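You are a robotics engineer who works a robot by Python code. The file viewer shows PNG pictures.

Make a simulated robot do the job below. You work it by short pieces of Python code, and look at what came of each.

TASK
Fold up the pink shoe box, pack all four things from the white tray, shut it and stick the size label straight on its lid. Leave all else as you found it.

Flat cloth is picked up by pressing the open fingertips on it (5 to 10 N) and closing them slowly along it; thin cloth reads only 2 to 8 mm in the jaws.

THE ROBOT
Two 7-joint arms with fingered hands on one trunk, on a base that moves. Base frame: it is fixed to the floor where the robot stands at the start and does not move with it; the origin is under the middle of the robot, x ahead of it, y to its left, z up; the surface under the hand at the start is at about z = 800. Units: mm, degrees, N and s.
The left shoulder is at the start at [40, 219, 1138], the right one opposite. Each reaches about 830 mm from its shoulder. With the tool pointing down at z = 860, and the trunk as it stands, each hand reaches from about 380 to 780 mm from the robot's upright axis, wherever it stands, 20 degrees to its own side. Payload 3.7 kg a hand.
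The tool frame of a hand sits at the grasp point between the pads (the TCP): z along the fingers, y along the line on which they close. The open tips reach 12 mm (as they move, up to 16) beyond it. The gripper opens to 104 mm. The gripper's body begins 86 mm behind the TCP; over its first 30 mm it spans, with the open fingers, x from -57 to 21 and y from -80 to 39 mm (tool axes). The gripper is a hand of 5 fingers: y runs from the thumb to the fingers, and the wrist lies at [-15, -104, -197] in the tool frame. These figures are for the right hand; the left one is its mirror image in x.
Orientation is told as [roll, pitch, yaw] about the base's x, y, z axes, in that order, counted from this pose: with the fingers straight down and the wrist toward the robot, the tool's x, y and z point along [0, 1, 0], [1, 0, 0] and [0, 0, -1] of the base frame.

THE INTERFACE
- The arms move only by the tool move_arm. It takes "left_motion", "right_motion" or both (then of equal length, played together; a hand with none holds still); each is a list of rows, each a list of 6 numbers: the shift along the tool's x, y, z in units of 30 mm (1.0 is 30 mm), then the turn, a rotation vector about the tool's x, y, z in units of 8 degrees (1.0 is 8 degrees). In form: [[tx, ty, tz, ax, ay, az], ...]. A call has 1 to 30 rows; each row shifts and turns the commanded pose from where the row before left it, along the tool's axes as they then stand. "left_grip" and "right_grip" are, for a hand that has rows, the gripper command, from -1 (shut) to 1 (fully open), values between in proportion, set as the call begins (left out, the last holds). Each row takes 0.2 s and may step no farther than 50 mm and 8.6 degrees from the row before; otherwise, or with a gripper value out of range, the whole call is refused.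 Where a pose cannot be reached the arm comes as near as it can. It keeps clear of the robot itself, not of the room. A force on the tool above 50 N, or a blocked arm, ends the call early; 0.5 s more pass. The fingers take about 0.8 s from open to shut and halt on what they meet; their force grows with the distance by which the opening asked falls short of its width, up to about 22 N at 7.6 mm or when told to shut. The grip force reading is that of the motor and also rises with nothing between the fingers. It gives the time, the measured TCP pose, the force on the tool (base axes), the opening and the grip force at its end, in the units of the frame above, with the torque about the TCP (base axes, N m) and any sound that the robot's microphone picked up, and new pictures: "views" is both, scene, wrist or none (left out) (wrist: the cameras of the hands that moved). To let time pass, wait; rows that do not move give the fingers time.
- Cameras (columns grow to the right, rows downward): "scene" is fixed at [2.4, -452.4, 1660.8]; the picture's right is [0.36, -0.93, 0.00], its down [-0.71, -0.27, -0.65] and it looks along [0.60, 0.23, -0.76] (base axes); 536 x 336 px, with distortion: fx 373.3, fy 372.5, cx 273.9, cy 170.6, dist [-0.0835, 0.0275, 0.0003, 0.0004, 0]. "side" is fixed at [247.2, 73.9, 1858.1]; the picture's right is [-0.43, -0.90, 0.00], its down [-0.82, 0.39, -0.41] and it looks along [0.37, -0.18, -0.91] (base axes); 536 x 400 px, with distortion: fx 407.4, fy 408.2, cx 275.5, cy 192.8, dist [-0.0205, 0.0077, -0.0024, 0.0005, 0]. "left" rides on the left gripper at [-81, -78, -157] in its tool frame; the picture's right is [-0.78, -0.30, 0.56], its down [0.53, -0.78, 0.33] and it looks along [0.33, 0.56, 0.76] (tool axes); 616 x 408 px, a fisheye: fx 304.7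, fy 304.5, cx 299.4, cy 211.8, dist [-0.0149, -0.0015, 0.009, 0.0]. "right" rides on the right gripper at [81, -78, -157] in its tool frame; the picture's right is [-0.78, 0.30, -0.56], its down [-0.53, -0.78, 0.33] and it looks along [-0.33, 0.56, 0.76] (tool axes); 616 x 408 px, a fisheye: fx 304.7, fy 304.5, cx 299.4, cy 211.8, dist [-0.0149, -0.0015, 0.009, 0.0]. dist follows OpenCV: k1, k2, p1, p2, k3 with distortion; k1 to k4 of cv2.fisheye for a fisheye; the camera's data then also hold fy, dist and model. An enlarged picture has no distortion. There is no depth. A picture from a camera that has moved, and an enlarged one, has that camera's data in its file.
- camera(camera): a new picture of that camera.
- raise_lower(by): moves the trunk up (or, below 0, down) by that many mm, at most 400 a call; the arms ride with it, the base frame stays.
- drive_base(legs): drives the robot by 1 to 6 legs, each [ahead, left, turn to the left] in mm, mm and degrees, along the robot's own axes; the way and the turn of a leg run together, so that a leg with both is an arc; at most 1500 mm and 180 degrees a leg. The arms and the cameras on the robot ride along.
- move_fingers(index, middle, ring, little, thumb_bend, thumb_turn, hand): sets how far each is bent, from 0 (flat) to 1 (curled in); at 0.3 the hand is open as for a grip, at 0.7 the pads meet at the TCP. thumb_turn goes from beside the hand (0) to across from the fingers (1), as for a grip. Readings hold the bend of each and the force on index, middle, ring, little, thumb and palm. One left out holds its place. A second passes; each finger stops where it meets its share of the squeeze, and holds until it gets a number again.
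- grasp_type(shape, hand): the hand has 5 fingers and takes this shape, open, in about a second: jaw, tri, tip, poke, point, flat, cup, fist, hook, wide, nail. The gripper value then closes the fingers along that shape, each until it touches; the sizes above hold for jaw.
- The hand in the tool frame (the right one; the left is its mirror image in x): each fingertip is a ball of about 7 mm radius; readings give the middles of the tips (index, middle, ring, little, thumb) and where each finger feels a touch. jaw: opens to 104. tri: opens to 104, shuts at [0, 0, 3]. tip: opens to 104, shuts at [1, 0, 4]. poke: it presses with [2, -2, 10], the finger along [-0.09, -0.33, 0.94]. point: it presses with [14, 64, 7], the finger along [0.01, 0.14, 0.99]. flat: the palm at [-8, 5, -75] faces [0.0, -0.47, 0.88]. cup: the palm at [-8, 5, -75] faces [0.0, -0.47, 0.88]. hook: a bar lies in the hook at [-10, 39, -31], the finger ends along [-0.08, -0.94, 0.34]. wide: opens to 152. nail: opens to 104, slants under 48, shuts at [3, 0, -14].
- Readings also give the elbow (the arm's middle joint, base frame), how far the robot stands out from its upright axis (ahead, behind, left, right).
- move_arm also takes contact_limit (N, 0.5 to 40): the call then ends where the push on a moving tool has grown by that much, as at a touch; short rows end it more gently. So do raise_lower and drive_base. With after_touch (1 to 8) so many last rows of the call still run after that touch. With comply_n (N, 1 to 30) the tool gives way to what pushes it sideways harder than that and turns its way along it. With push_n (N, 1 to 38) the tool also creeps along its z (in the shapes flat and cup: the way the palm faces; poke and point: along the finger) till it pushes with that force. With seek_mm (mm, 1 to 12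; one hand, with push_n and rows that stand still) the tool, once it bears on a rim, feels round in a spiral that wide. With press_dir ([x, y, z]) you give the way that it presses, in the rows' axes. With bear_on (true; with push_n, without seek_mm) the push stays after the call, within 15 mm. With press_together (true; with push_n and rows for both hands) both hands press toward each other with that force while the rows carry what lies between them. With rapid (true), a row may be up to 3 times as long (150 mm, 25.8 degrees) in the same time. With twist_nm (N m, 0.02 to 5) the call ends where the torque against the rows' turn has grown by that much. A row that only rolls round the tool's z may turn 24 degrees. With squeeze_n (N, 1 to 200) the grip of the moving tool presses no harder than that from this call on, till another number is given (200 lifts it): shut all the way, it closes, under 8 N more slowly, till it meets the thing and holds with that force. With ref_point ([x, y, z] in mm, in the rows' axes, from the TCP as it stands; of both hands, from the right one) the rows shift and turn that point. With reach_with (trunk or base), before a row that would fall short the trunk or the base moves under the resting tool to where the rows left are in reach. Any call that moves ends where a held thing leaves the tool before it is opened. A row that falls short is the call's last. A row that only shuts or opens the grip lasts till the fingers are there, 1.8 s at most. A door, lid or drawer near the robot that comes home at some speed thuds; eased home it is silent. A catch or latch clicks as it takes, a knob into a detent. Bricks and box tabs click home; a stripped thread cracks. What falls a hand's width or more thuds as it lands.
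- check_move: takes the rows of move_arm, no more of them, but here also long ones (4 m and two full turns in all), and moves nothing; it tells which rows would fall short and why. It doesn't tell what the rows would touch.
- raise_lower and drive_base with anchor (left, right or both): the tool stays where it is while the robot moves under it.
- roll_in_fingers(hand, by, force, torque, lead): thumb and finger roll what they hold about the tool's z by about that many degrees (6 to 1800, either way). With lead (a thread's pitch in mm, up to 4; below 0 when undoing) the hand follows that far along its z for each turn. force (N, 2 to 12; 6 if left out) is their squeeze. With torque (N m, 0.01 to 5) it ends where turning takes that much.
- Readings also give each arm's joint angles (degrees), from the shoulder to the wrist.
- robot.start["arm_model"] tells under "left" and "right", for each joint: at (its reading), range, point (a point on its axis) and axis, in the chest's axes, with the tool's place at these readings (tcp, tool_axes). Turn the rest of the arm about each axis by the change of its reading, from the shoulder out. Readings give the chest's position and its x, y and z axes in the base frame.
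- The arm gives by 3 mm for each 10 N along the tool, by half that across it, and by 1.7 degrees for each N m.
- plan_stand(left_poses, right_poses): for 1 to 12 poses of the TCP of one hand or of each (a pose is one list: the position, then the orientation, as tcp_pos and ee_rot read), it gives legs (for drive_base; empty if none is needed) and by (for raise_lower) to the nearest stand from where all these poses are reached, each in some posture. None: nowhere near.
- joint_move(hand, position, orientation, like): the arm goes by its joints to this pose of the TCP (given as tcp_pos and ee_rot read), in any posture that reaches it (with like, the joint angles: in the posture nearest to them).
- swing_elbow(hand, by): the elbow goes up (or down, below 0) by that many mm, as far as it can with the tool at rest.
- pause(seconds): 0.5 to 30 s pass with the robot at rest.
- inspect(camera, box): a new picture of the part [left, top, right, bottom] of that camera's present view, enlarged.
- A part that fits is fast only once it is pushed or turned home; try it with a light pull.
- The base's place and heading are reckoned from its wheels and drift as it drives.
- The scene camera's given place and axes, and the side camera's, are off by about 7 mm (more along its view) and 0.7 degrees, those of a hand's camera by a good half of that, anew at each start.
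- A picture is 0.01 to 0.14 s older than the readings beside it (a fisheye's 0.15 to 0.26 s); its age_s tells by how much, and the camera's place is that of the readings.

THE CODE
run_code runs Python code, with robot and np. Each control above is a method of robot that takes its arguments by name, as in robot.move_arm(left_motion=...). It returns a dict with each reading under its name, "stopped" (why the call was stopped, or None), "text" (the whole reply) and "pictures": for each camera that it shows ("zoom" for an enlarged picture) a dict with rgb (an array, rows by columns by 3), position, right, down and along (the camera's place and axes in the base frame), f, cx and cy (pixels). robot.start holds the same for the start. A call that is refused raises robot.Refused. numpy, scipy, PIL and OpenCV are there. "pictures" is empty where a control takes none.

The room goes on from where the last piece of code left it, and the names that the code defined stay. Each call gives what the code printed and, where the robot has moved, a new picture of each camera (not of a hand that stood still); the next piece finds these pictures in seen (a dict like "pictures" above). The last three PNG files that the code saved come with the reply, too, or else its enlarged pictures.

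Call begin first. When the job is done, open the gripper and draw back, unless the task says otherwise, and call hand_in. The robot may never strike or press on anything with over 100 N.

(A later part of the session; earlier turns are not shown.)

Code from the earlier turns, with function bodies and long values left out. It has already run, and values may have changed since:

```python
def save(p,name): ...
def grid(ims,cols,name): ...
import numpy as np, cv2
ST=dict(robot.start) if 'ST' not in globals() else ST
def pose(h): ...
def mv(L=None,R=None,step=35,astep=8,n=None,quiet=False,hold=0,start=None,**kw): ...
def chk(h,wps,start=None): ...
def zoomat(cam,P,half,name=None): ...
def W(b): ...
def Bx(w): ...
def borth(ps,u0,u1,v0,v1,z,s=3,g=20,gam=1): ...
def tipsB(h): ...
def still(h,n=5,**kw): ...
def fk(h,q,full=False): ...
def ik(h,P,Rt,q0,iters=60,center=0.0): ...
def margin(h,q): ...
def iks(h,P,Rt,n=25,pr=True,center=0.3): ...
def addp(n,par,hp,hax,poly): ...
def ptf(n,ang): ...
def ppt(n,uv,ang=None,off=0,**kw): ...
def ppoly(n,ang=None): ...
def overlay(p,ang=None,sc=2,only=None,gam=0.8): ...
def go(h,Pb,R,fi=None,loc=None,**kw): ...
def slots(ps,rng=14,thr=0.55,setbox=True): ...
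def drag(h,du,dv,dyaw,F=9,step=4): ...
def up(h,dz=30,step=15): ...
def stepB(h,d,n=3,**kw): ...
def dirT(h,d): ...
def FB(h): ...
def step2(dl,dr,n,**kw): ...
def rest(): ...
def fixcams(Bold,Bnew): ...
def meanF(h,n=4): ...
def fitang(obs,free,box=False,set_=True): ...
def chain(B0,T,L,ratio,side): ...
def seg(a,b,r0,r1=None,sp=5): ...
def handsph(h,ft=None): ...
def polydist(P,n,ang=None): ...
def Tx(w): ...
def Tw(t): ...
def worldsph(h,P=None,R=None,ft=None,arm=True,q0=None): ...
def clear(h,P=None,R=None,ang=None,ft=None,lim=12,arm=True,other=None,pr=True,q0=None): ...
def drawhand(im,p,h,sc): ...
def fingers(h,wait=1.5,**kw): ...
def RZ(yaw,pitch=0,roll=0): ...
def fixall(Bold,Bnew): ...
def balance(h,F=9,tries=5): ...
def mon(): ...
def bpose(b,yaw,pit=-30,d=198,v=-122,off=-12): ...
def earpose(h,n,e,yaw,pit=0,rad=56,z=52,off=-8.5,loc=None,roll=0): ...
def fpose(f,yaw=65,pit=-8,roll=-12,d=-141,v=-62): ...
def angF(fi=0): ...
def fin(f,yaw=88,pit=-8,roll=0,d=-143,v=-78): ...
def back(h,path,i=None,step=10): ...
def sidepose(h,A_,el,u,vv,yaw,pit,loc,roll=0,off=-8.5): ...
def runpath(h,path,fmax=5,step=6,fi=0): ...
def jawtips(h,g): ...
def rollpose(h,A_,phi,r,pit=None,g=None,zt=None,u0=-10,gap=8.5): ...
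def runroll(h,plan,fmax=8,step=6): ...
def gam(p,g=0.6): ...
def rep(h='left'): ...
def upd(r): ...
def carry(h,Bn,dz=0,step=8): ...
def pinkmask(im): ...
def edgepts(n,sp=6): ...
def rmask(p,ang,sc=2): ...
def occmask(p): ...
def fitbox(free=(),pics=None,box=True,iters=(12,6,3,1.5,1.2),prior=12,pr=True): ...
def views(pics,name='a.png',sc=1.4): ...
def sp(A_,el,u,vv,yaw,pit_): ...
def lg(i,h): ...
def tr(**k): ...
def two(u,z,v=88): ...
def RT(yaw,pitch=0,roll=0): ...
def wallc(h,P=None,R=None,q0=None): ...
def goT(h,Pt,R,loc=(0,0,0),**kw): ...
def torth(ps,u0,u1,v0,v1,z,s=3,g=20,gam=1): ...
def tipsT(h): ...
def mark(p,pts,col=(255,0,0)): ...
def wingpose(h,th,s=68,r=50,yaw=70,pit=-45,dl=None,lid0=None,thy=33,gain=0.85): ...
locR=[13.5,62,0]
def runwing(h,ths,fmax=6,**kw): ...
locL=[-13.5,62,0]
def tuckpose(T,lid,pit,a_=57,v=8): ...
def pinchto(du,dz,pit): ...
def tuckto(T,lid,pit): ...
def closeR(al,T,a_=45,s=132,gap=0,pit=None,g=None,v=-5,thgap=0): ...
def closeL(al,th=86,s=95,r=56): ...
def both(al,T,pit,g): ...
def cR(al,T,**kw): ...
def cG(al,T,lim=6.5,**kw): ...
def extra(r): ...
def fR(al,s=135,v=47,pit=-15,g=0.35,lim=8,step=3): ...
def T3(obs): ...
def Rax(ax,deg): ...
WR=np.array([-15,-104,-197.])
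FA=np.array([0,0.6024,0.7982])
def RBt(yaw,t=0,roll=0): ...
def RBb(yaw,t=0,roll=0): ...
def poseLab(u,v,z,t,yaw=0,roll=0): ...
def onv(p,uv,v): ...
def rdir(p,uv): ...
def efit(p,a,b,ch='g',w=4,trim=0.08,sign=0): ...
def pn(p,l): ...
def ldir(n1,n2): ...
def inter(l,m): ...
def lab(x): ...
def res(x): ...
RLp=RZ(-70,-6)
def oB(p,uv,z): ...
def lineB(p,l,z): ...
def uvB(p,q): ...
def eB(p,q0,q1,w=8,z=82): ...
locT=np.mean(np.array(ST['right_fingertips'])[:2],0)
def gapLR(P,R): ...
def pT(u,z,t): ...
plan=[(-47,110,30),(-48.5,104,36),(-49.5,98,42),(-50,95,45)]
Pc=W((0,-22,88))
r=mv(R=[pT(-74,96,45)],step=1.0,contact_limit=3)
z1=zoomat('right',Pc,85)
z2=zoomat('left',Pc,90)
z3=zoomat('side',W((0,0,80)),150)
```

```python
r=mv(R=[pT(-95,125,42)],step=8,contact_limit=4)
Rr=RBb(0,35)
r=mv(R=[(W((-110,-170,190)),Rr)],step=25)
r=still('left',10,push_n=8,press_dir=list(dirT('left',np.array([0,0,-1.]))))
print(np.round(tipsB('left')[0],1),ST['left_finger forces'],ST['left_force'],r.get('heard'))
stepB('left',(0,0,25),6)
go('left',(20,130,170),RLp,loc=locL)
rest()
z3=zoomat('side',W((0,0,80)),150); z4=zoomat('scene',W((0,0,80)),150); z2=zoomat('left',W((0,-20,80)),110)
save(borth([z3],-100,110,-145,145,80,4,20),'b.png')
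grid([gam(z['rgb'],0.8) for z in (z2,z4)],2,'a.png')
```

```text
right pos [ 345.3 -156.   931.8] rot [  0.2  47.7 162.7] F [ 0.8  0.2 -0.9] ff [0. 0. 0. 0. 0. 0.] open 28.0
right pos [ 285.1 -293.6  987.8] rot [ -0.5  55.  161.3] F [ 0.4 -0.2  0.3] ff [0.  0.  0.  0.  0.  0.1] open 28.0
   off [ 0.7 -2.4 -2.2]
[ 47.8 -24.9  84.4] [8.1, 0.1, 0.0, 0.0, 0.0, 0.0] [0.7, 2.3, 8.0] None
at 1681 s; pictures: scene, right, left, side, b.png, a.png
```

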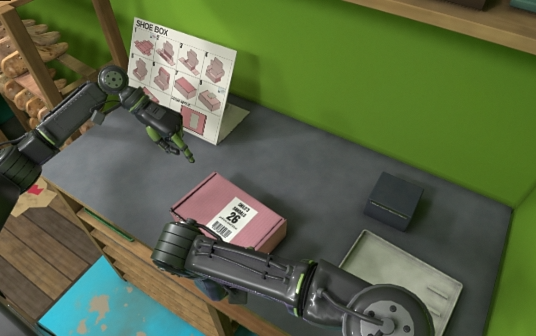

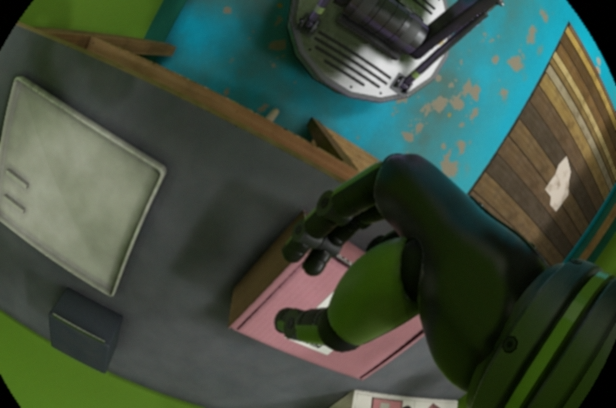

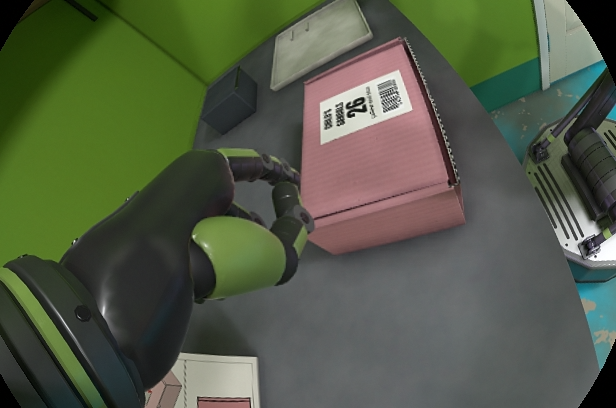

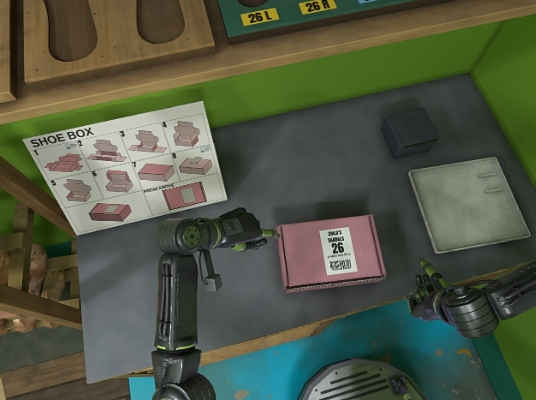

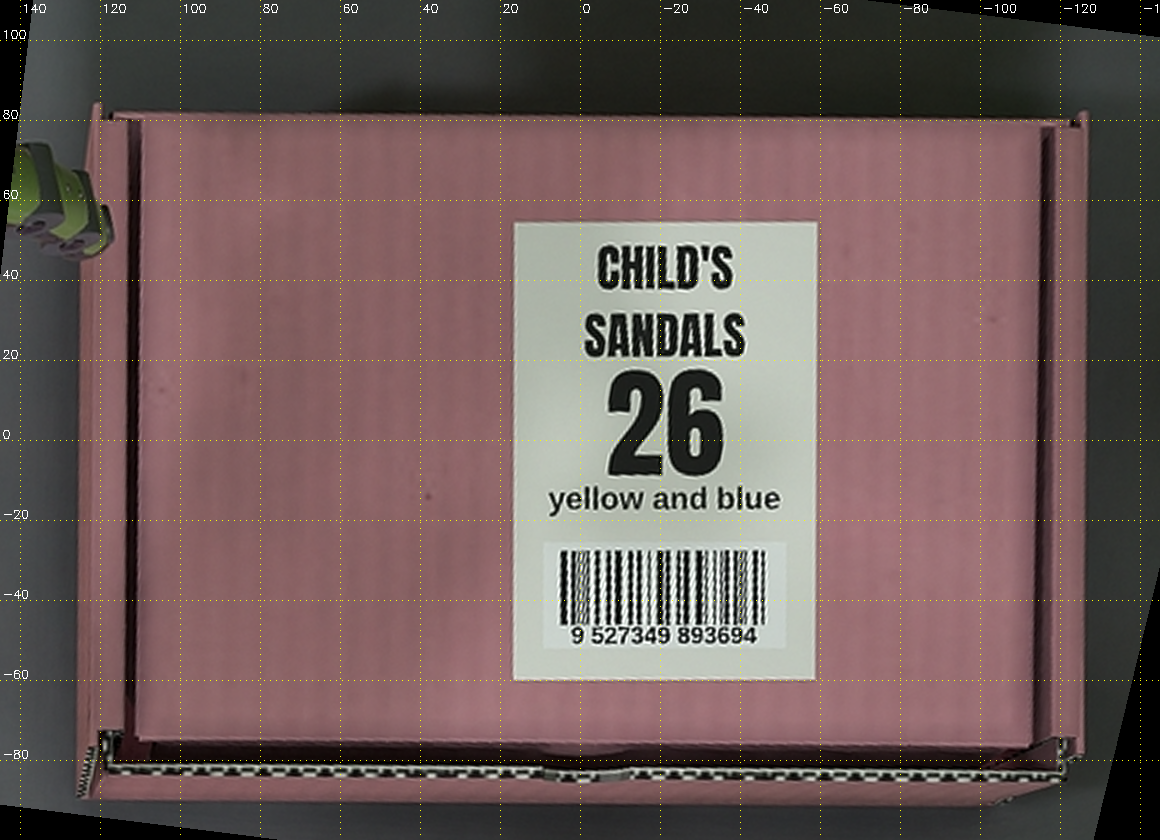

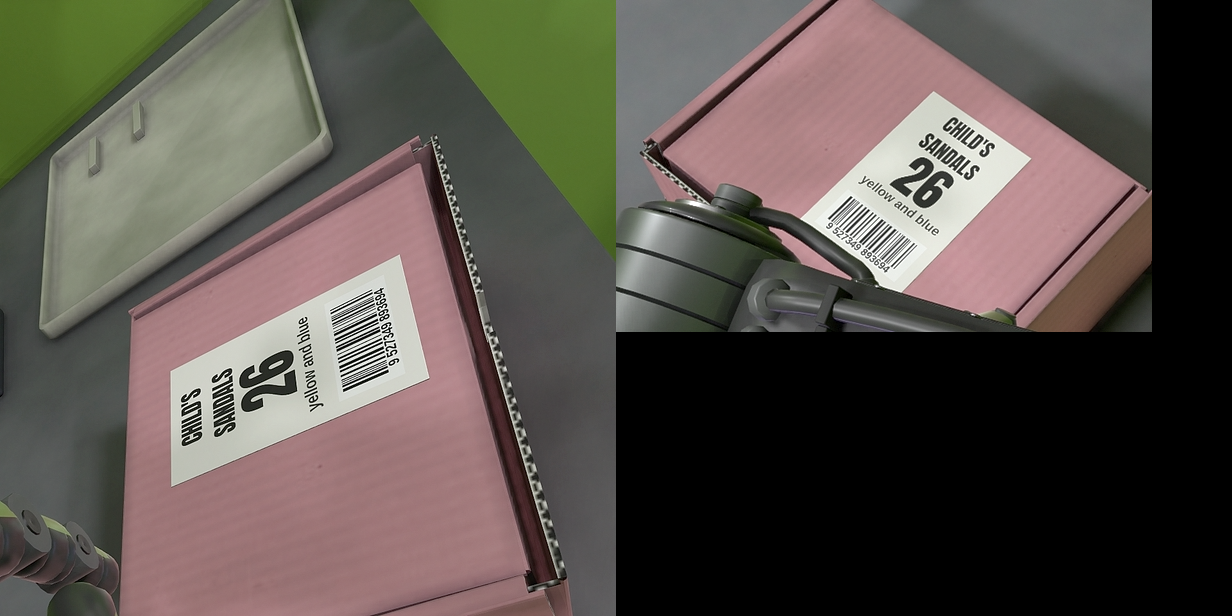

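```python
def dab(u,v,F=8,n=10):
    go('left',(u,v,98),RLp,loc=locL,step=20,contact_limit=5)
    r=stepB('left',(0,0,-22),11,contact_limit=1.5)
    z0=tipsB('left')[0][2]
    r=still('left',n,push_n=F,press_dir=list(dirT('left',np.array([0,0,-1.]))))
    print('dab',np.round(tipsB('left')[0],1),'touch z',round(z0,1),'ff',ST['left_finger forces'][0],ST['left_force'],r.get('heard'),r['stopped'])
    if max(np.abs(ST['left_force']))>F+8: raise Exception('force')
    stepB('left',(0,0,18),4)
go('left',(-2,-19,125),RLp,loc=locL)
dab(-2,-19)
rest()
z2=zoomat('left',W((-20,-20,80)),110); z3=zoomat('side',W((0,0,80)),150)
grid([gam(z['rgb'],0.8) for z in (z2,z3)],2,'a.png')
```

```text
STOPPED: stopped in row 10 (left hand): the force on the tool changed by as much as was asked; the commanded pose now lies on the row's line, as far along as t
dab [ -3.  -17.1  83. ] touch z 84.0 ff 7.7 [0.4, 2.1, 7.9] None None
at 1691 s; pictures: scene, left, side, a.png
```

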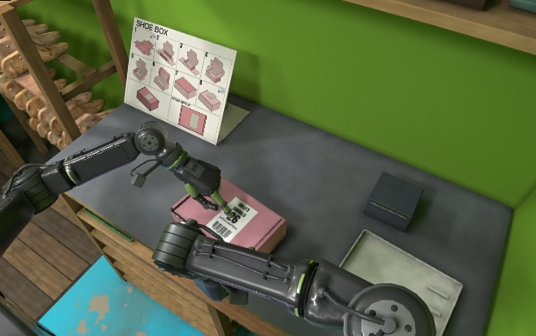

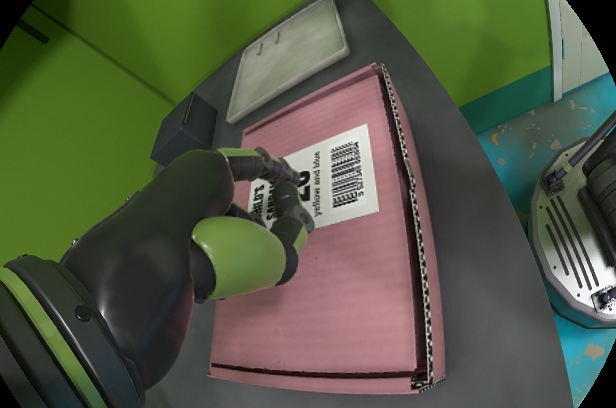

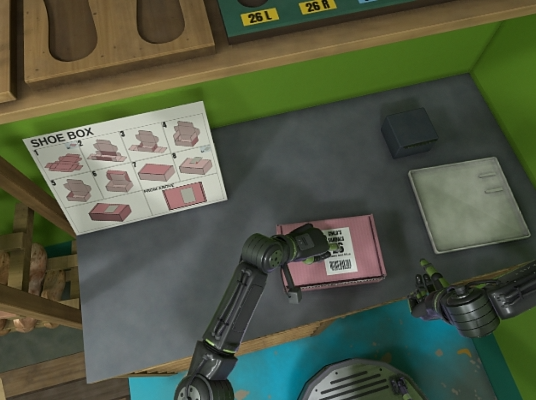

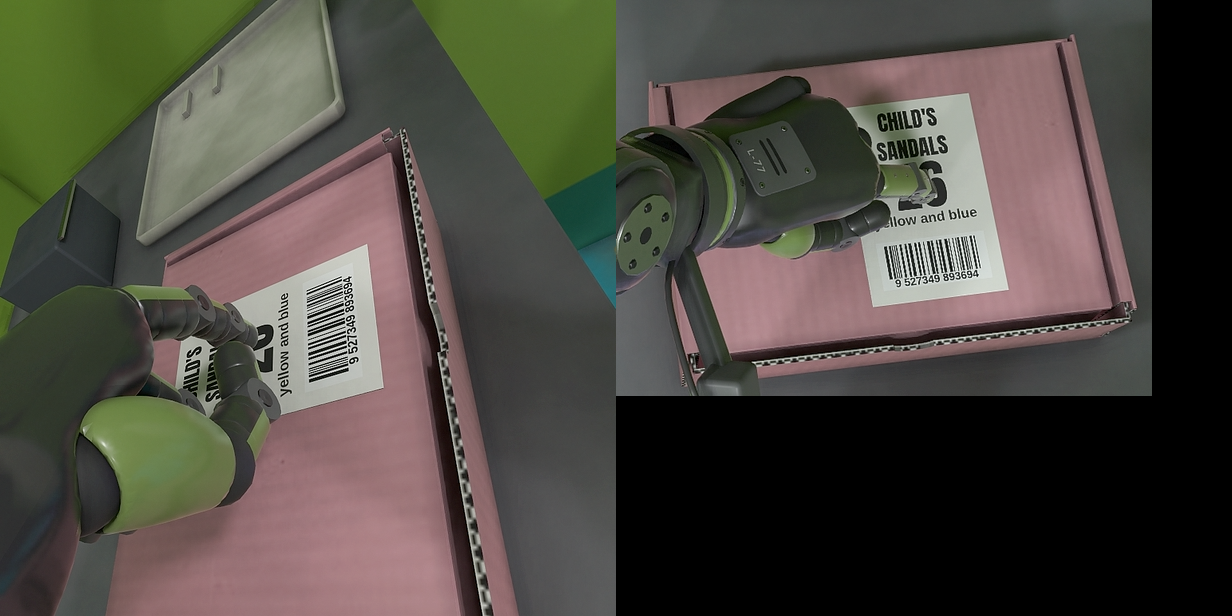

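```python
for u,v in [(43,7),(43,-47),(-2,-47),(-2,7),(-48,7),(-48,-19),(-48,-47),(20,-19),(-25,-19)]:
    dab(u,v,8,9)
go('left',(20,150,170),RLp,loc=locL)
rest()
z3=zoomat('side',W((0,0,80)),150); z4=zoomat('scene',W((0,0,80)),150); z2=zoomat('left',W((0,-20,70)),130)
save(borth([z3],-100,110,-145,145,80,4,20),'b.png')
grid([gam(z['rgb'],0.8) for z in (z2,z4)],2,'a.png')
```

```text
STOPPED: stopped in row 9 (left hand): the force on the tool changed by as much as was asked; the commanded pose now lies on the row's line, as far along as th
dab [42.9  4.8 84.5] touch z 86.5 ff 8.5 [0.1, 1.9, 7.8] None None
STOPPED: stopped in row 9 (left hand): the force on the tool changed by as much as was asked; the commanded pose now lies on the row's line, as far along as th
dab [ 42.5 -49.1  85.8] touch z 85.9 ff 7.6 [0.2, 0.8, 7.2] None None
STOPPED: stopped in row 8 (left hand): the force on the tool changed by as much as was asked; the commanded pose now lies on the row's line, as far along as th
dab [ -1.4 -46.8  85.1] touch z 83.7 ff 7.5 [-0.9, 0.8, 7.4] None None
STOPPED: stopped in row 9 (left hand): the force on the tool changed by as much as was asked; the commanded pose now lies on the row's line, as far along as th
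dab [-1.8  5.2 83. ] touch z 83.9 ff 8.4 [-0.2, 1.3, 7.7] None None
STOPPED: stopped in row 10 (left hand): the force on the tool changed by as much as was asked; the commanded pose now lies on the row's line, as far along as t
dab [-47.6   6.1  82.6] touch z 84.2 ff 8.9 [0.6, 2.5, 9.2] None None
STOPPED: stopped in row 10 (left hand): the force on the tool changed by as much as was asked; the commanded pose now lies on the row's line, as far along as t
dab [-48.2 -19.3  82.4] touch z 84.2 ff 7.9 [-0.2, 0.5, 7.4] None None
STOPPED: stopped in row 9 (left hand): the force on the tool changed by as much as was asked; the commanded pose now lies on the row's line, as far along as th
dab [-48.2 -48.6  81.8] touch z 81.9 ff 8.5 [-0.4, 1.9, 9.4] None None
STOPPED: stopped in row 9 (left hand): the force on the tool changed by as much as was asked; the commanded pose now lies on the row's line, as far along as th
dab [ 19.4 -19.4  85. ] touch z 84.2 ff 7.9 [-0.4, 2.2, 8.2] None None
STOPPED: stopped in row 10 (left hand): the force on the tool changed by as much as was asked; the commanded pose now lies on the row's line, as far along as t
dab [-25.3 -20.9  81.7] touch z 82.9 ff 8.7 [-0.6, 2.3, 8.5] None None
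at 1765 s; pictures: scene, left, side, b.png, a.png
```

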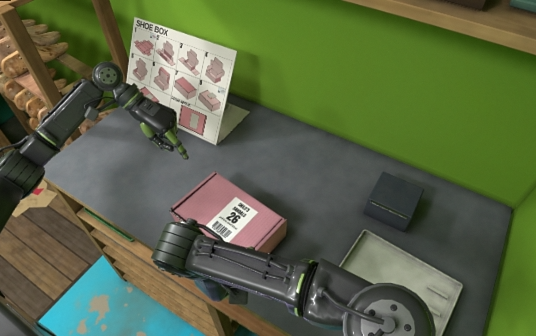

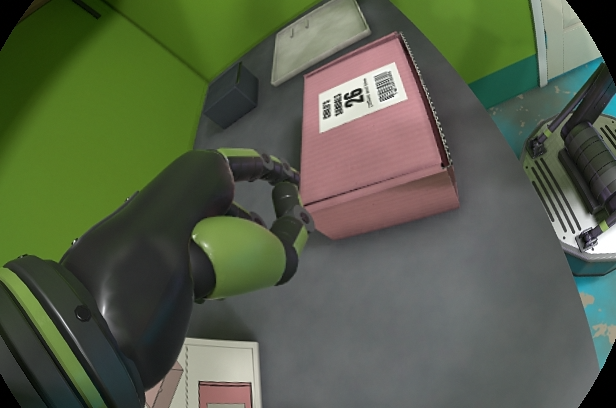

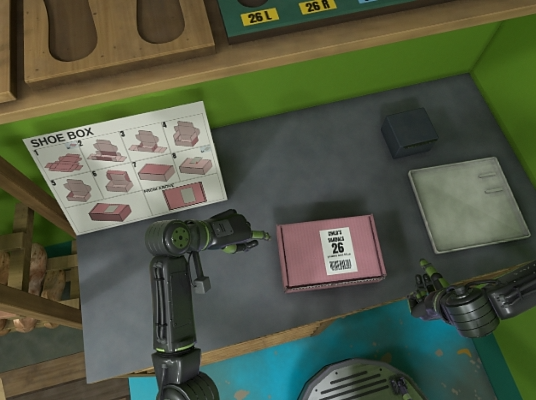

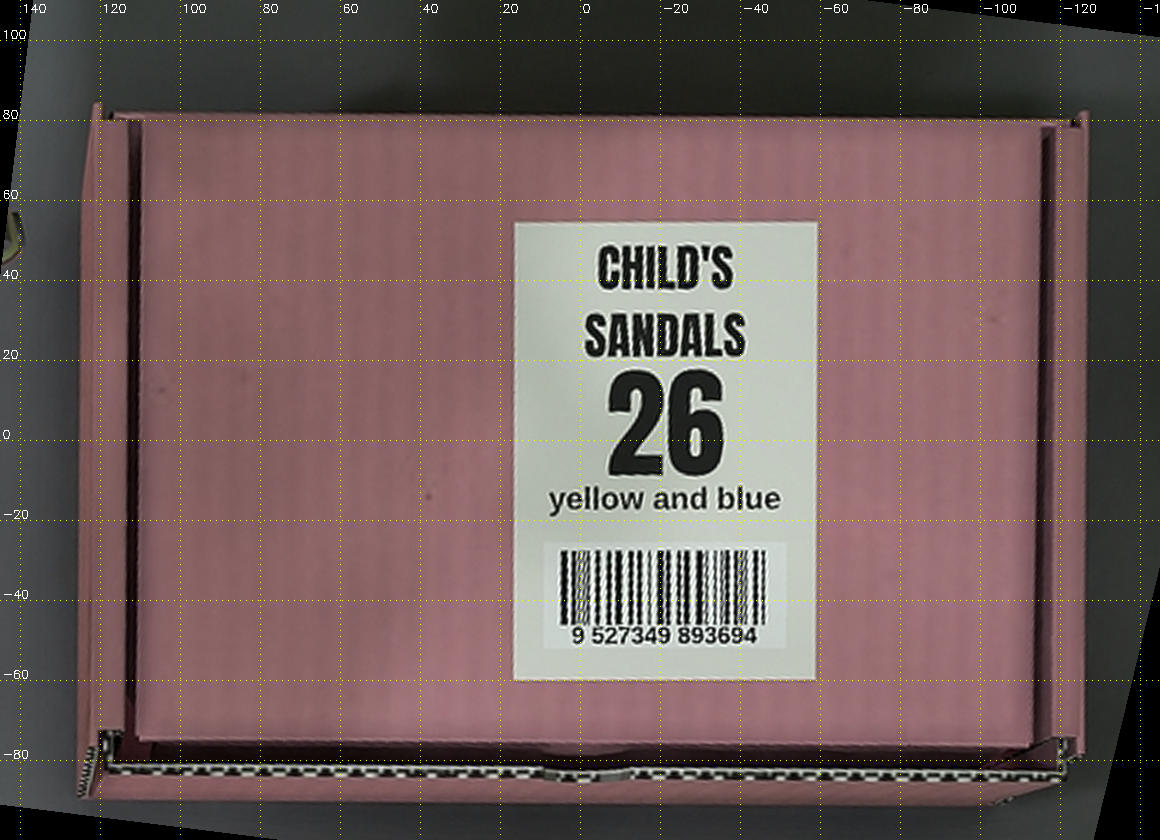

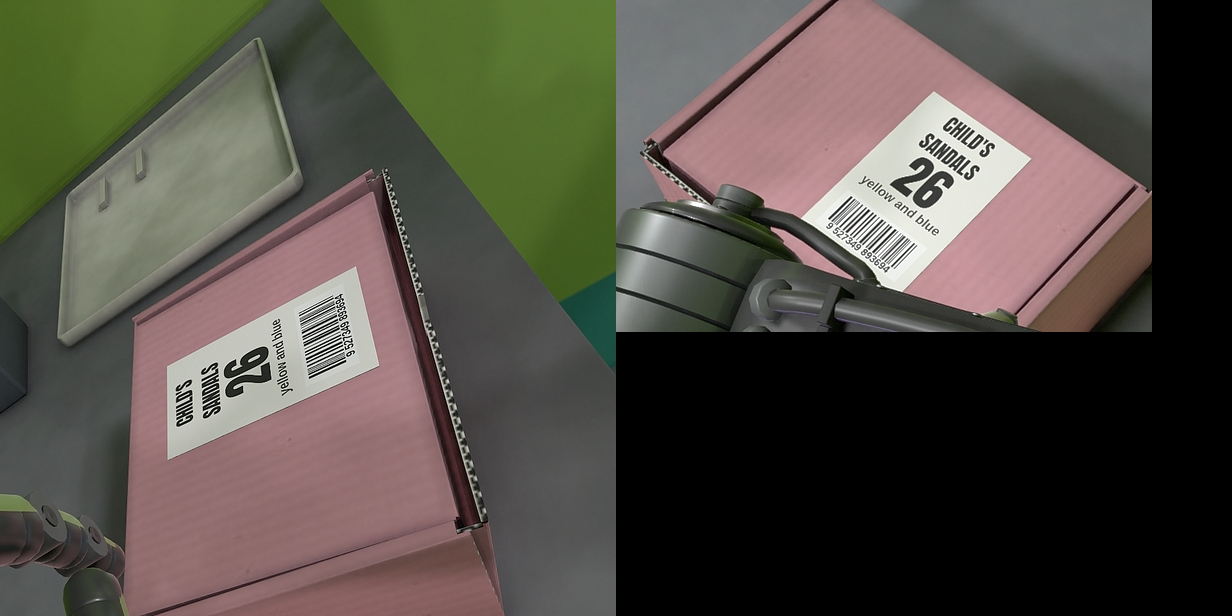

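```python
w1=Tw((-140,-290,280))
def rollpose(a):
    Rk=RT(0,-45+29*a)@Rax(FA,-180*a); return (w1-Rk@WR,Rk)
mv(R=[rollpose(1)],step=25); print(ST['right_joint angles'],np.round(Tx(np.array(ST['right_elbow']))))
mv(R=[rollpose(k/6) for k in (5,4,3)]); print(ST['right_joint angles'],np.round(Tx(np.array(ST['right_elbow']))))
mv(R=[rollpose(k/6) for k in (2,1,0)]); print(ST['right_joint angles'],np.round(Tx(np.array(ST['right_elbow']))))
r=robot.grasp_type(shape='point',hand='right'); upd(r); r=robot.pause(seconds=1.5); upd(r)
print(ST['right_fingertips'],locR)
for yaw,pit in ((50,-6),(30,-10),(10,-30)):
    Rr=RZ(yaw,pit); 
    print(yaw,pit,chk('right',[(W((-20,-100,170))-Rr@np.array(locR),Rr),(W((-20,-19,90))-Rr@np.array(locR),Rr),(W((-95,-40,72))-Rr@np.array(locR),Rr)])['text'][:100])
```

```text
right pos [ 464.8 -460.8  977.1] rot [-106.9   89.8   62.8] F [ 0.3  0.6 -0.7] ff [0.  0.1 0.  0.1 0.  0.1] open 27.8
[101.6, 52.6, -115.5, 116.5, 31.9, -58.2, -90.7] [-284. -532.  371.]
right pos [ 461.7 -478.6  981.5] rot [-71.7  13.5  44.2] F [-0.4  0.  -0.1] ff [0.1 0.1 0.  0.  0.1 0.1] open 27.8
[81.4, 54.7, -89.8, 116.6, 15.6, -64.0, -7.0] [-291. -539.  303.]
right pos [ 484.2 -432.2 1015. ] rot [ -0.1 -44.9 -10.4] F [0.2 0.3 0.5] ff [0.  0.1 0.  0.1 0.  0. ] open 27.8
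[57.8, 51.5, -60.7, 117.1, -0.8, -62.5, 72.7] [-305. -531.  233.]
[[13.9, 61.7, 0.2], [-10.5, -7.6, -57.4], [-24.7, -10.0, -63.3], [-37.1, -9.5, -66.1], [18.3, 29.3, -27.3]] [13.5, 62, 0]
every row is in reach
right fingertips at the last pose, as now bent (base frame): [[339.0, -172.0, 872.0], [288.0, -232.0, 921.0], [293.0, -246.0, 926.0], [300.0, -256.0, 930.0], [308.0, -187.0, 895.0]]
50 -6 every row is in reach
right fingertips at the last pose, as now bent (base frame): [[339.0, -172.0, 
every row is in reach
right fingertips at the last pose, as now bent (base frame): [[340.0, -172.0, 872.0], [268.0, -211.0, 915.0], [267.0, -227.0, 921.0], [270.0, -239.0, 925.0], [303.0, -175.0, 893.0]]
30 -10 every row is in reach
right fingertips at the last pose, as now bent (base frame): [[340.0, -172.0, 
every row is in reach
right fingertips at the last pose, as now bent (base frame): [[340.0, -172.0, 872.0], [249.0, -183.0, 886.0], [241.0, -197.0, 890.0], [238.0, -209.0, 894.0], [299.0, -162.0, 879.0]]
10 -30 every row is in reach
right fingertips at the last pose, as now bent (base frame): [[340.0, -172.0,
at 1776 s; pictures: scene, right, side
```

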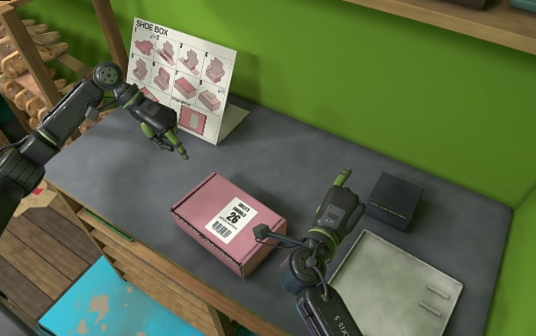

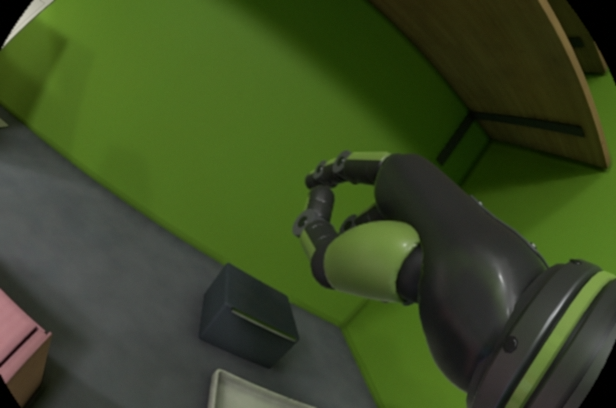

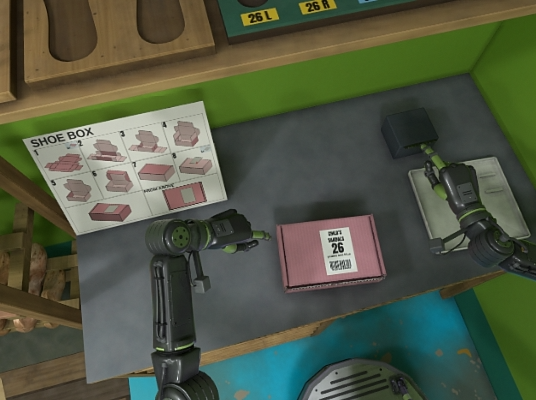

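```python
def labmeas():
    z=zoomat('side',W((0,0,80)),150); out={}
    for nm,q0,q1 in (('far',(54.5,-25),(54.5,-55)),('right',(50,-59),(5,-59)),('back',(80.7,-30),(80,-108))):
        e=eB(z,q0,q1,4,80); out[nm]=(np.round((e[1][0]+e[1][1])/2,2)[:2].tolist(),round(e[0][0],2))
    return out,z
print(labmeas()[0])
RRp=RZ(50,-6)
go('right',(-25,-130,170),RRp,loc=locR)
go('left',(0,60,125),RLp,loc=locL)
go('left',(0,60,98),RLp,loc=locL,step=15,contact_limit=4)
stepB('left',(0,0,-22),11,contact_limit=1.5)
still('left',10,push_n=12,press_dir=list(dirT('left',np.array([0,0,-1.]))),bear_on=True)
Pt=W((-28,-19,84))-RRp@np.array(locR); print(gapLR(Pt,RRp)[0])
if gapLR(Pt,RRp)[0][0]<12: raise Exception('near')
go('right',(-28,-19,125),RRp,loc=locR)
go('right',(-28,-19,97),RRp,loc=locR,step=15,contact_limit=4)
stepB('right',(0,0,-22),11,contact_limit=1.2)
pd=list(dirT('right',np.array([0,0,-1.])))
still('right',6,push_n=2.5,press_dir=pd)
print(np.round(tipsB('right')[0],1),ST['right_force'])
for k in range(3):
    stepB('right',(4,0,0),5,push_n=2.5,press_dir=pd)
    print(np.round(tipsB('right')[0],1),np.round(FB('right'),1),np.round(tipsB('left')[0],1))
    if k==0:
        m,z=labmeas(); print(m)
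stepB('right',(0,0,25),5)
go('right',(-115,-110,150),RRp,loc=locR)
rest()
m,z=labmeas(); print(m)
save(borth([z],-100,110,-145,145,80,4,20),'b.png')
```

```text
{'far': ([54.9, -39.9], 0.05), 'right': ([27.7, -59.2], 0.04), 'back': ([80.75, -68.9], 0.08)}
STOPPED: stopped in row 9 (left hand): the force on the tool changed by as much as was asked; the commanded pose now lies on the row's line, as far along as th
(66, 'index', 'index')
STOPPED: stopped in row 10 (right hand): the force on the tool changed by as much as was asked; the commanded pose now lies on the row's line, as far along as 
[-28.7 -16.3  84.4] [0.0, -0.6, 2.6]
[-23.9 -16.2  84.1] [-0.7 -0.2  2. ] [ 1.1 57.4 82. ]
{'far': ([54.95, -39.9], 0.06), 'right': ([27.7, -59.2], 0.06), 'back': ([80.85, -68.9], 0.08)}
[-22.  -15.4  83.5] [-1.  -0.3  1.9] [ 0.5 56.6 83.4]
[-16.5 -17.2  81.7] [-0.8 -0.7  3.1] [ 0.6 57.1 83.2]
{'far': ([55.0, -39.9], 0.07), 'right': ([27.7, -59.15], 0.05), 'back': ([80.9, -68.9], 0.08)}
at 1800 s; pictures: scene, right, left, side, b.png
```

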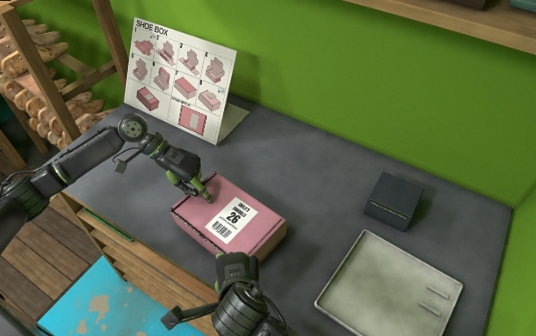

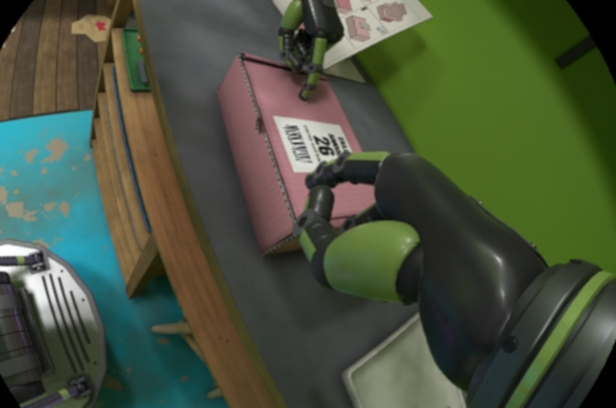

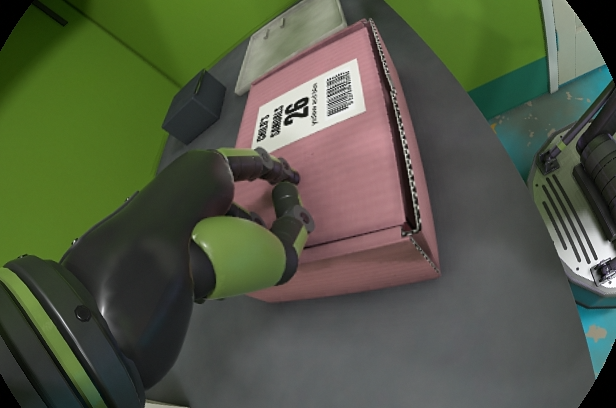

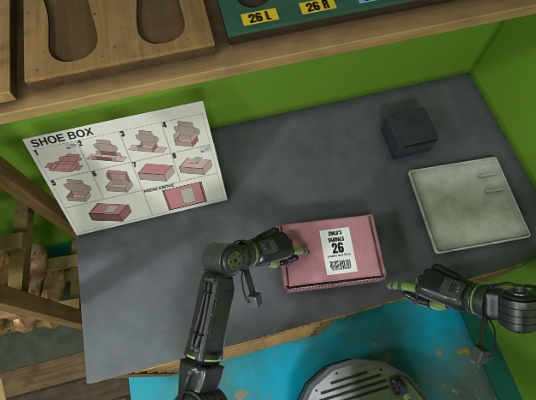

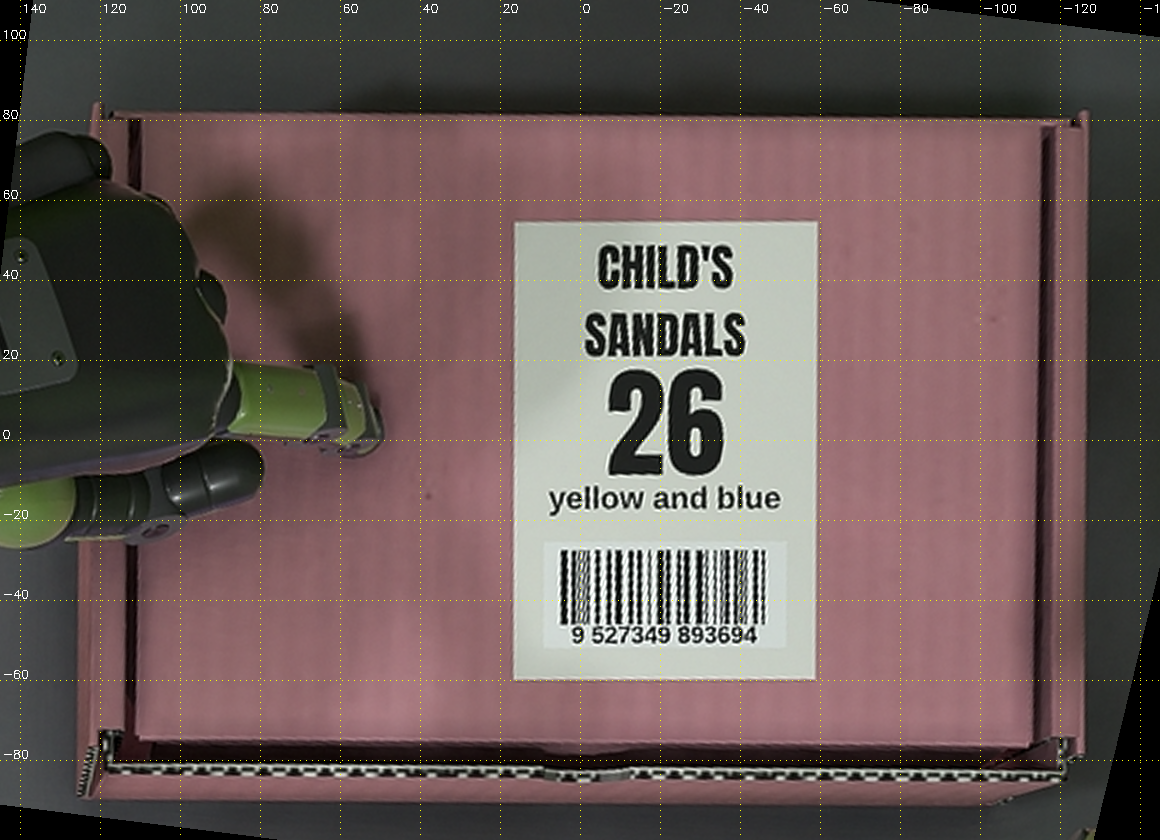

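```python
go('right',(-48,-48,125),RRp,loc=locR)
for i,v in enumerate((-50,-30,-12,6)):
    u0=-50 if i%2==0 else 46; du=96 if i%2==0 else -96
    g=min(gapLR(W((uu,v-3,84))-RRp@np.array(locR),RRp)[0][0] for uu in (-50,0,46))
    if g<12: print('skip',v,g); continue
    go('right',(u0,v-3,97),RRp,loc=locR,step=15,contact_limit=4)
    stepB('right',(0,0,-22),8,contact_limit=1.5)
    still('right',6,push_n=9,press_dir=pd)
    a=tipsB('right')[0]
    for k in range(2):
        r=stepB('right',(du/2,0,0),12,push_n=9,press_dir=pd)
        if r['stopped'] or np.abs(FB('right')).max()>20: raise Exception('force')
    print(v,g,np.round(a,1),np.round(tipsB('right')[0],1),np.round(FB('right'),1),np.round(tipsB('left')[0],1),r.get('heard'))
    stepB('right',(0,0,20),4)
go('right',(-40,-60,140),RRp,loc=locR)
go('right',(-115,-110,150),RRp,loc=locR)
rest()
m,z=labmeas(); print(m)
save(borth([z],-100,110,-145,145,80,4,20),'b.png')
```

```text
STOPPED: stopped in row 7 (right hand): the force on the tool changed by as much as was asked; the commanded pose now lies on the row's line, as far along as t
-50 93 [-47.9 -54.4  79.5] [ 41.8 -55.   85.9] [-6.   0.6  9.9] [ 1.5 57.5 83.2] None
STOPPED: stopped in row 6 (right hand): the force on the tool changed by as much as was asked; the commanded pose now lies on the row's line, as far along as t
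-30 75 [ 44.8 -30.5  84.3] [-51.5 -31.5  82.6] [4.1 0.1 8. ] [-0.7 57.7 83.8] None
STOPPED: stopped in row 8 (right hand): the force on the tool changed by as much as was asked; the commanded pose now lies on the row's line, as far along as t
-12 57 [-49.1 -12.3  82.8] [ 45.5 -11.5  83.1] [-5.8 -0.  10.3] [ 1.  58.1 82.2] None
STOPPED: stopped in row 7 (right hand): the force on the tool changed by as much as was asked; the commanded pose now lies on the row's line, as far along as t
6 38 [46.1  5.2 84.6] [-47.5   4.1  81.1] [3.9 0.8 7.5] [-0.2 57.4 83.9] None
{'far': ([55.05, -39.9], 0.05), 'right': ([27.7, -59.1], 0.06), 'back': ([80.95, -68.9], 0.1)}
at 1852 s; pictures: scene, right, side, b.png
```

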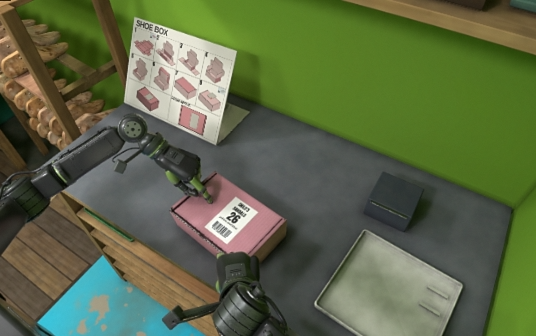

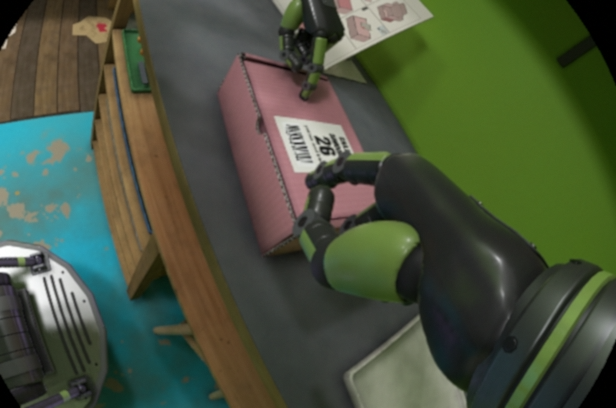

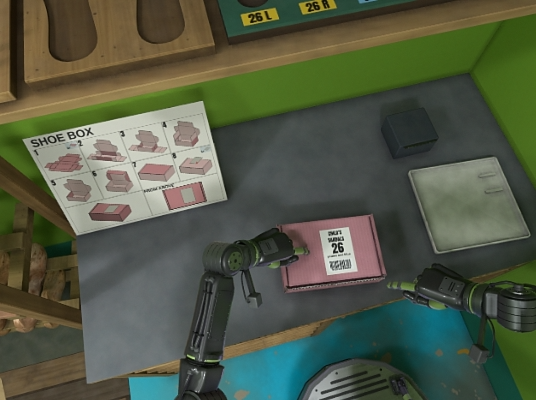

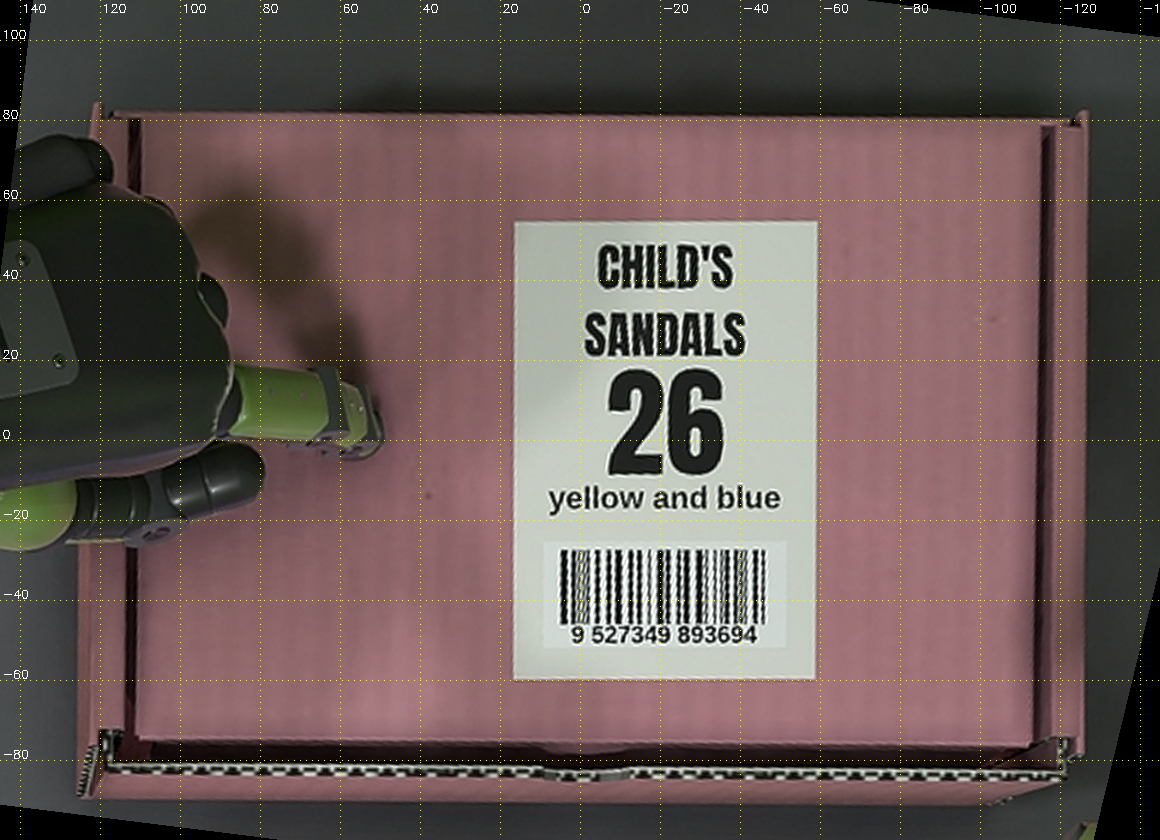

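```python
def wallmeas():
    z=zoomat('side',W((0,0,80)),150); im=borth([z],-100,-60,-145,145,80,4,200); return im
w_0=wallmeas()
Rf=RZ(15,-30)
Pt=W((-80,-30,68))-Rf@np.array(locR); print(gapLR(Pt,Rf)[0],chk('right',[(W((-115,-60,120))-Rf@np.array(locR),Rf),(Pt,Rf)])['text'][:40])
go('right',(-115,-60,120),Rf,loc=locR)
go('right',(-105,-30,68),Rf,loc=locR,step=12,contact_limit=4)
for k in range(14):
    r=stepB('right',(2,0,0),2,contact_limit=4); still('right',3)
    f=FB('right'); print(np.round(tipsB('right')[0],1),np.round(f,1),ST['right_finger forces'][0],r.get('heard'))
    if abs(f[0])>4 or ST['right_finger forces'][0]>4.5: break
w_1=wallmeas()
r=robot.pause(seconds=2); upd(r)
stepB('right',(-25,0,0),6); rest()
r=robot.pause(seconds=2); upd(r)
w_2=wallmeas()
save(np.vstack([w_0,w_1,w_2]),'b.png'); print(labmeas()[0])
```

```text
right hand would fall short: row 1, 2 (row 1: joint 4 at its end (1 is at the shoulder); short by 94.0 mm and 41.0 degrees; another posture of the arm reaches the last pose; with reach_with the robot looks for a place from which the rows are in reach)
right fingertips at the last pose, as now bent (base frame): [[358.0, -167.0, 867.0], [268.0, -185.0, 882.0], [261.0, -200.0, 886.0], [259.0, -212.0, 890.0], [317.0, -160.0, 874.0]]
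(104, 'index', 'index') right hand would fall short: row 1, 2 (r
  > right hand out of reach, approached as far as the arm can: row 1 (row 1: joint 4 at its end (1 is at the shoulder); short by 12.0 mm and 5.0 degrees)
  > right hand out of reach, approached as far as the arm can: row 1 (row 1: joint 4 at its end (1 is at the shoulder); short by 8.0 mm and 2.0 degrees)
[-109.2 -103.   144.8] [-0.2  0.3  0.1] 0.1 None
[-106.  -104.   145.2] [ 0.7 -0.4  0.7] 0.0 None
[-104.4 -103.6  145.4] [1.  0.8 1.1] 0.0 None
[-102.3 -103.2  143.7] [ 0.6  0.4 -0.9] 0.0 None
[-100.8 -104.2  144.7] [ 1.  -0.7 -0.2] 0.0 None
[ -99.9 -103.8  143.9] [ 0.1 -0.8 -0.1] 0.0 None
[ -97. -103.  145.] [-0.2 -0.1 -0.2] 0.0 None
[ -95.8 -103.   146.3] [ 0.1  0.3 -0.1] 0.0 None
[ -92.9 -102.5  145. ] [-0.1 -0.3  0.6] 0.0 None
[ -90.1 -102.8  145.2] [-0.4 -0.6  0.9] 0.0 None
[ -88.  -103.4  143.9] [ 0.7  0.7 -0.3] 0.0 None
[ -87.  -103.1  144.1] [-0.5 -0.3 -0.1] 0.0 None
[ -83.9 -102.6  144.2] [-0.  -0.6 -0.7] 0.0 None
[ -81.4 -102.7  145.9] [-0.1 -0.8  0.3] 0.0 None
{'far': ([55.15, -39.9], 0.06), 'right': ([27.7, -59.15], 0.06), 'back': ([81.05, -68.9], 0.08)}
at 1882 s; pictures: scene, right, side, b.png
```

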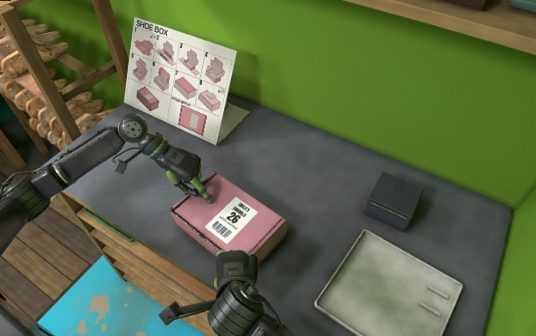

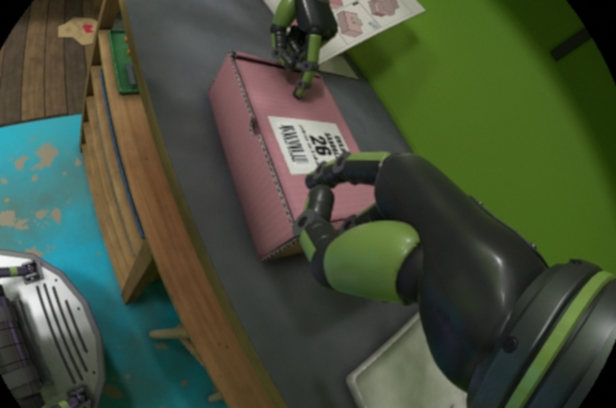

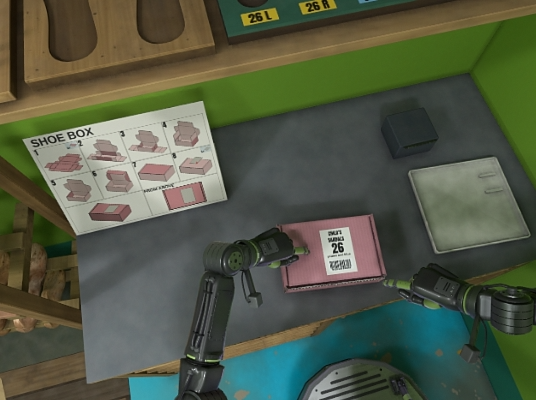

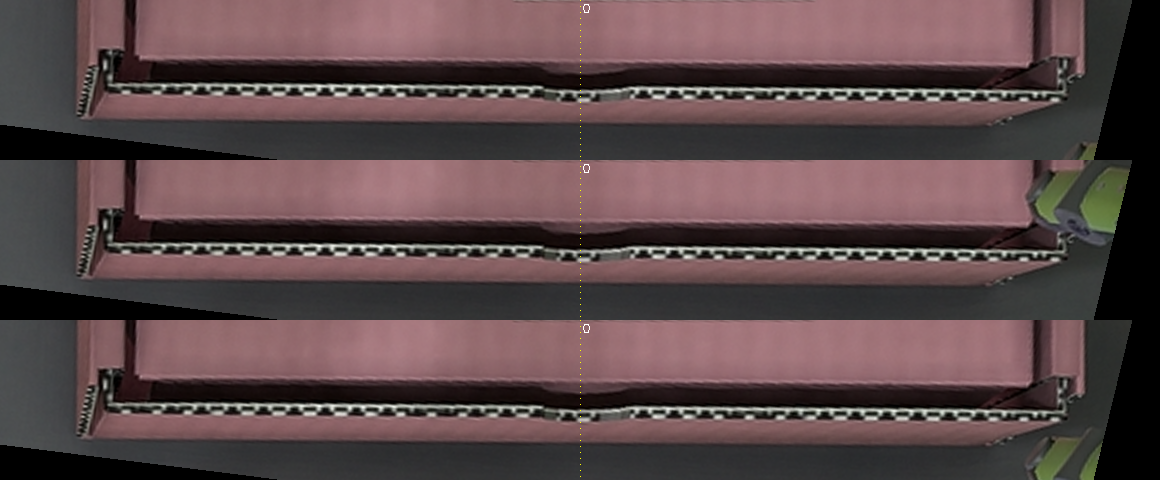

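```python
ok=None
for yaw,pit in ((50,-6),(55,-10),(60,-5),(65,0)):
    Rf=RZ(yaw,pit)
    t=chk('right',[(W(p)-Rf@np.array(locR),Rf) for p in ((-104,-80,125),(-104,-30,100),(-104,-30,68),(-80,-30,68))])['text']
    if t.startswith('every'): ok=Rf; break
if ok is None: raise Exception('no reach')
for p in ((-104,-80,125),(-104,-30,100),(-104,-30,68)):
    go('right',p,Rf,loc=locR,step=12,contact_limit=4)
    if np.linalg.norm(tipsB('right')[0]-np.array(p))>6: raise Exception('not there')
for k in range(12):
    r=stepB('right',(2,0,0),2,contact_limit=4); still('right',3)
    f=FB('right'); print(np.round(tipsB('right')[0],1),np.round(f,1),ST['right_finger forces'][0],r.get('heard'))
    if abs(f[0])>4 or ST['right_finger forces'][0]>4.5: break
w_1=wallmeas()
r=robot.pause(seconds=2); upd(r)
stepB('right',(-20,0,0),6); rest()
r=robot.pause(seconds=2); upd(r)
w_2=wallmeas()
save(np.vstack([w_0,w_1,w_2]),'b.png'); print(labmeas()[0])
```

```text
every row is in reach
right fingertips at the last pose, as now bent (base frame): [[357.0, -167.0, 870.0], [305.0, -227.0, 919.0], [310.0, -242.0, 925.0], [317.0, -252.0, 929.0], [325.0, -182.0, 893.0]]
[-102.6  -27.9   68.4] [ 0.1 -0.6  0.3] 0.0 None
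[-100.   -28.2   67.7] [0.  0.  0.7] 0.0 None
[-98.6 -27.6  67.6] [ 0.3  1.1 -0.4] 0.0 None
[-95.6 -27.8  66.5] [-0.3  0.  -0.6] 0.0 None
[-93.7 -28.2  67.5] [ 0.1 -0.2 -0.2] 0.0 None
[-92.9 -29.2  67.7] [ 0.4 -0.9  0. ] 0.0 None
[-90.7 -30.1  68. ] [-0.5  1.   0.1] 1.1 None
[-88.8 -27.2  66. ] [-2.3  0.8 -0.2] 2.7 None
[-86.  -28.5  67.7] [-2.  -2.   0.4] 2.9 None
[-85.5 -29.   69.7] [-2.4  0.5  0.3] 2.9 None
[-85.  -28.4  66.6] [-5.1 -0.8  0.8] 4.9 None
{'far': ([56.5, -40.0], 0.06), 'right': ([27.6, -58.9], 0.06), 'back': ([82.6, -69.05], 0.09)}
at 1913 s; pictures: scene, right, side, b.png
```

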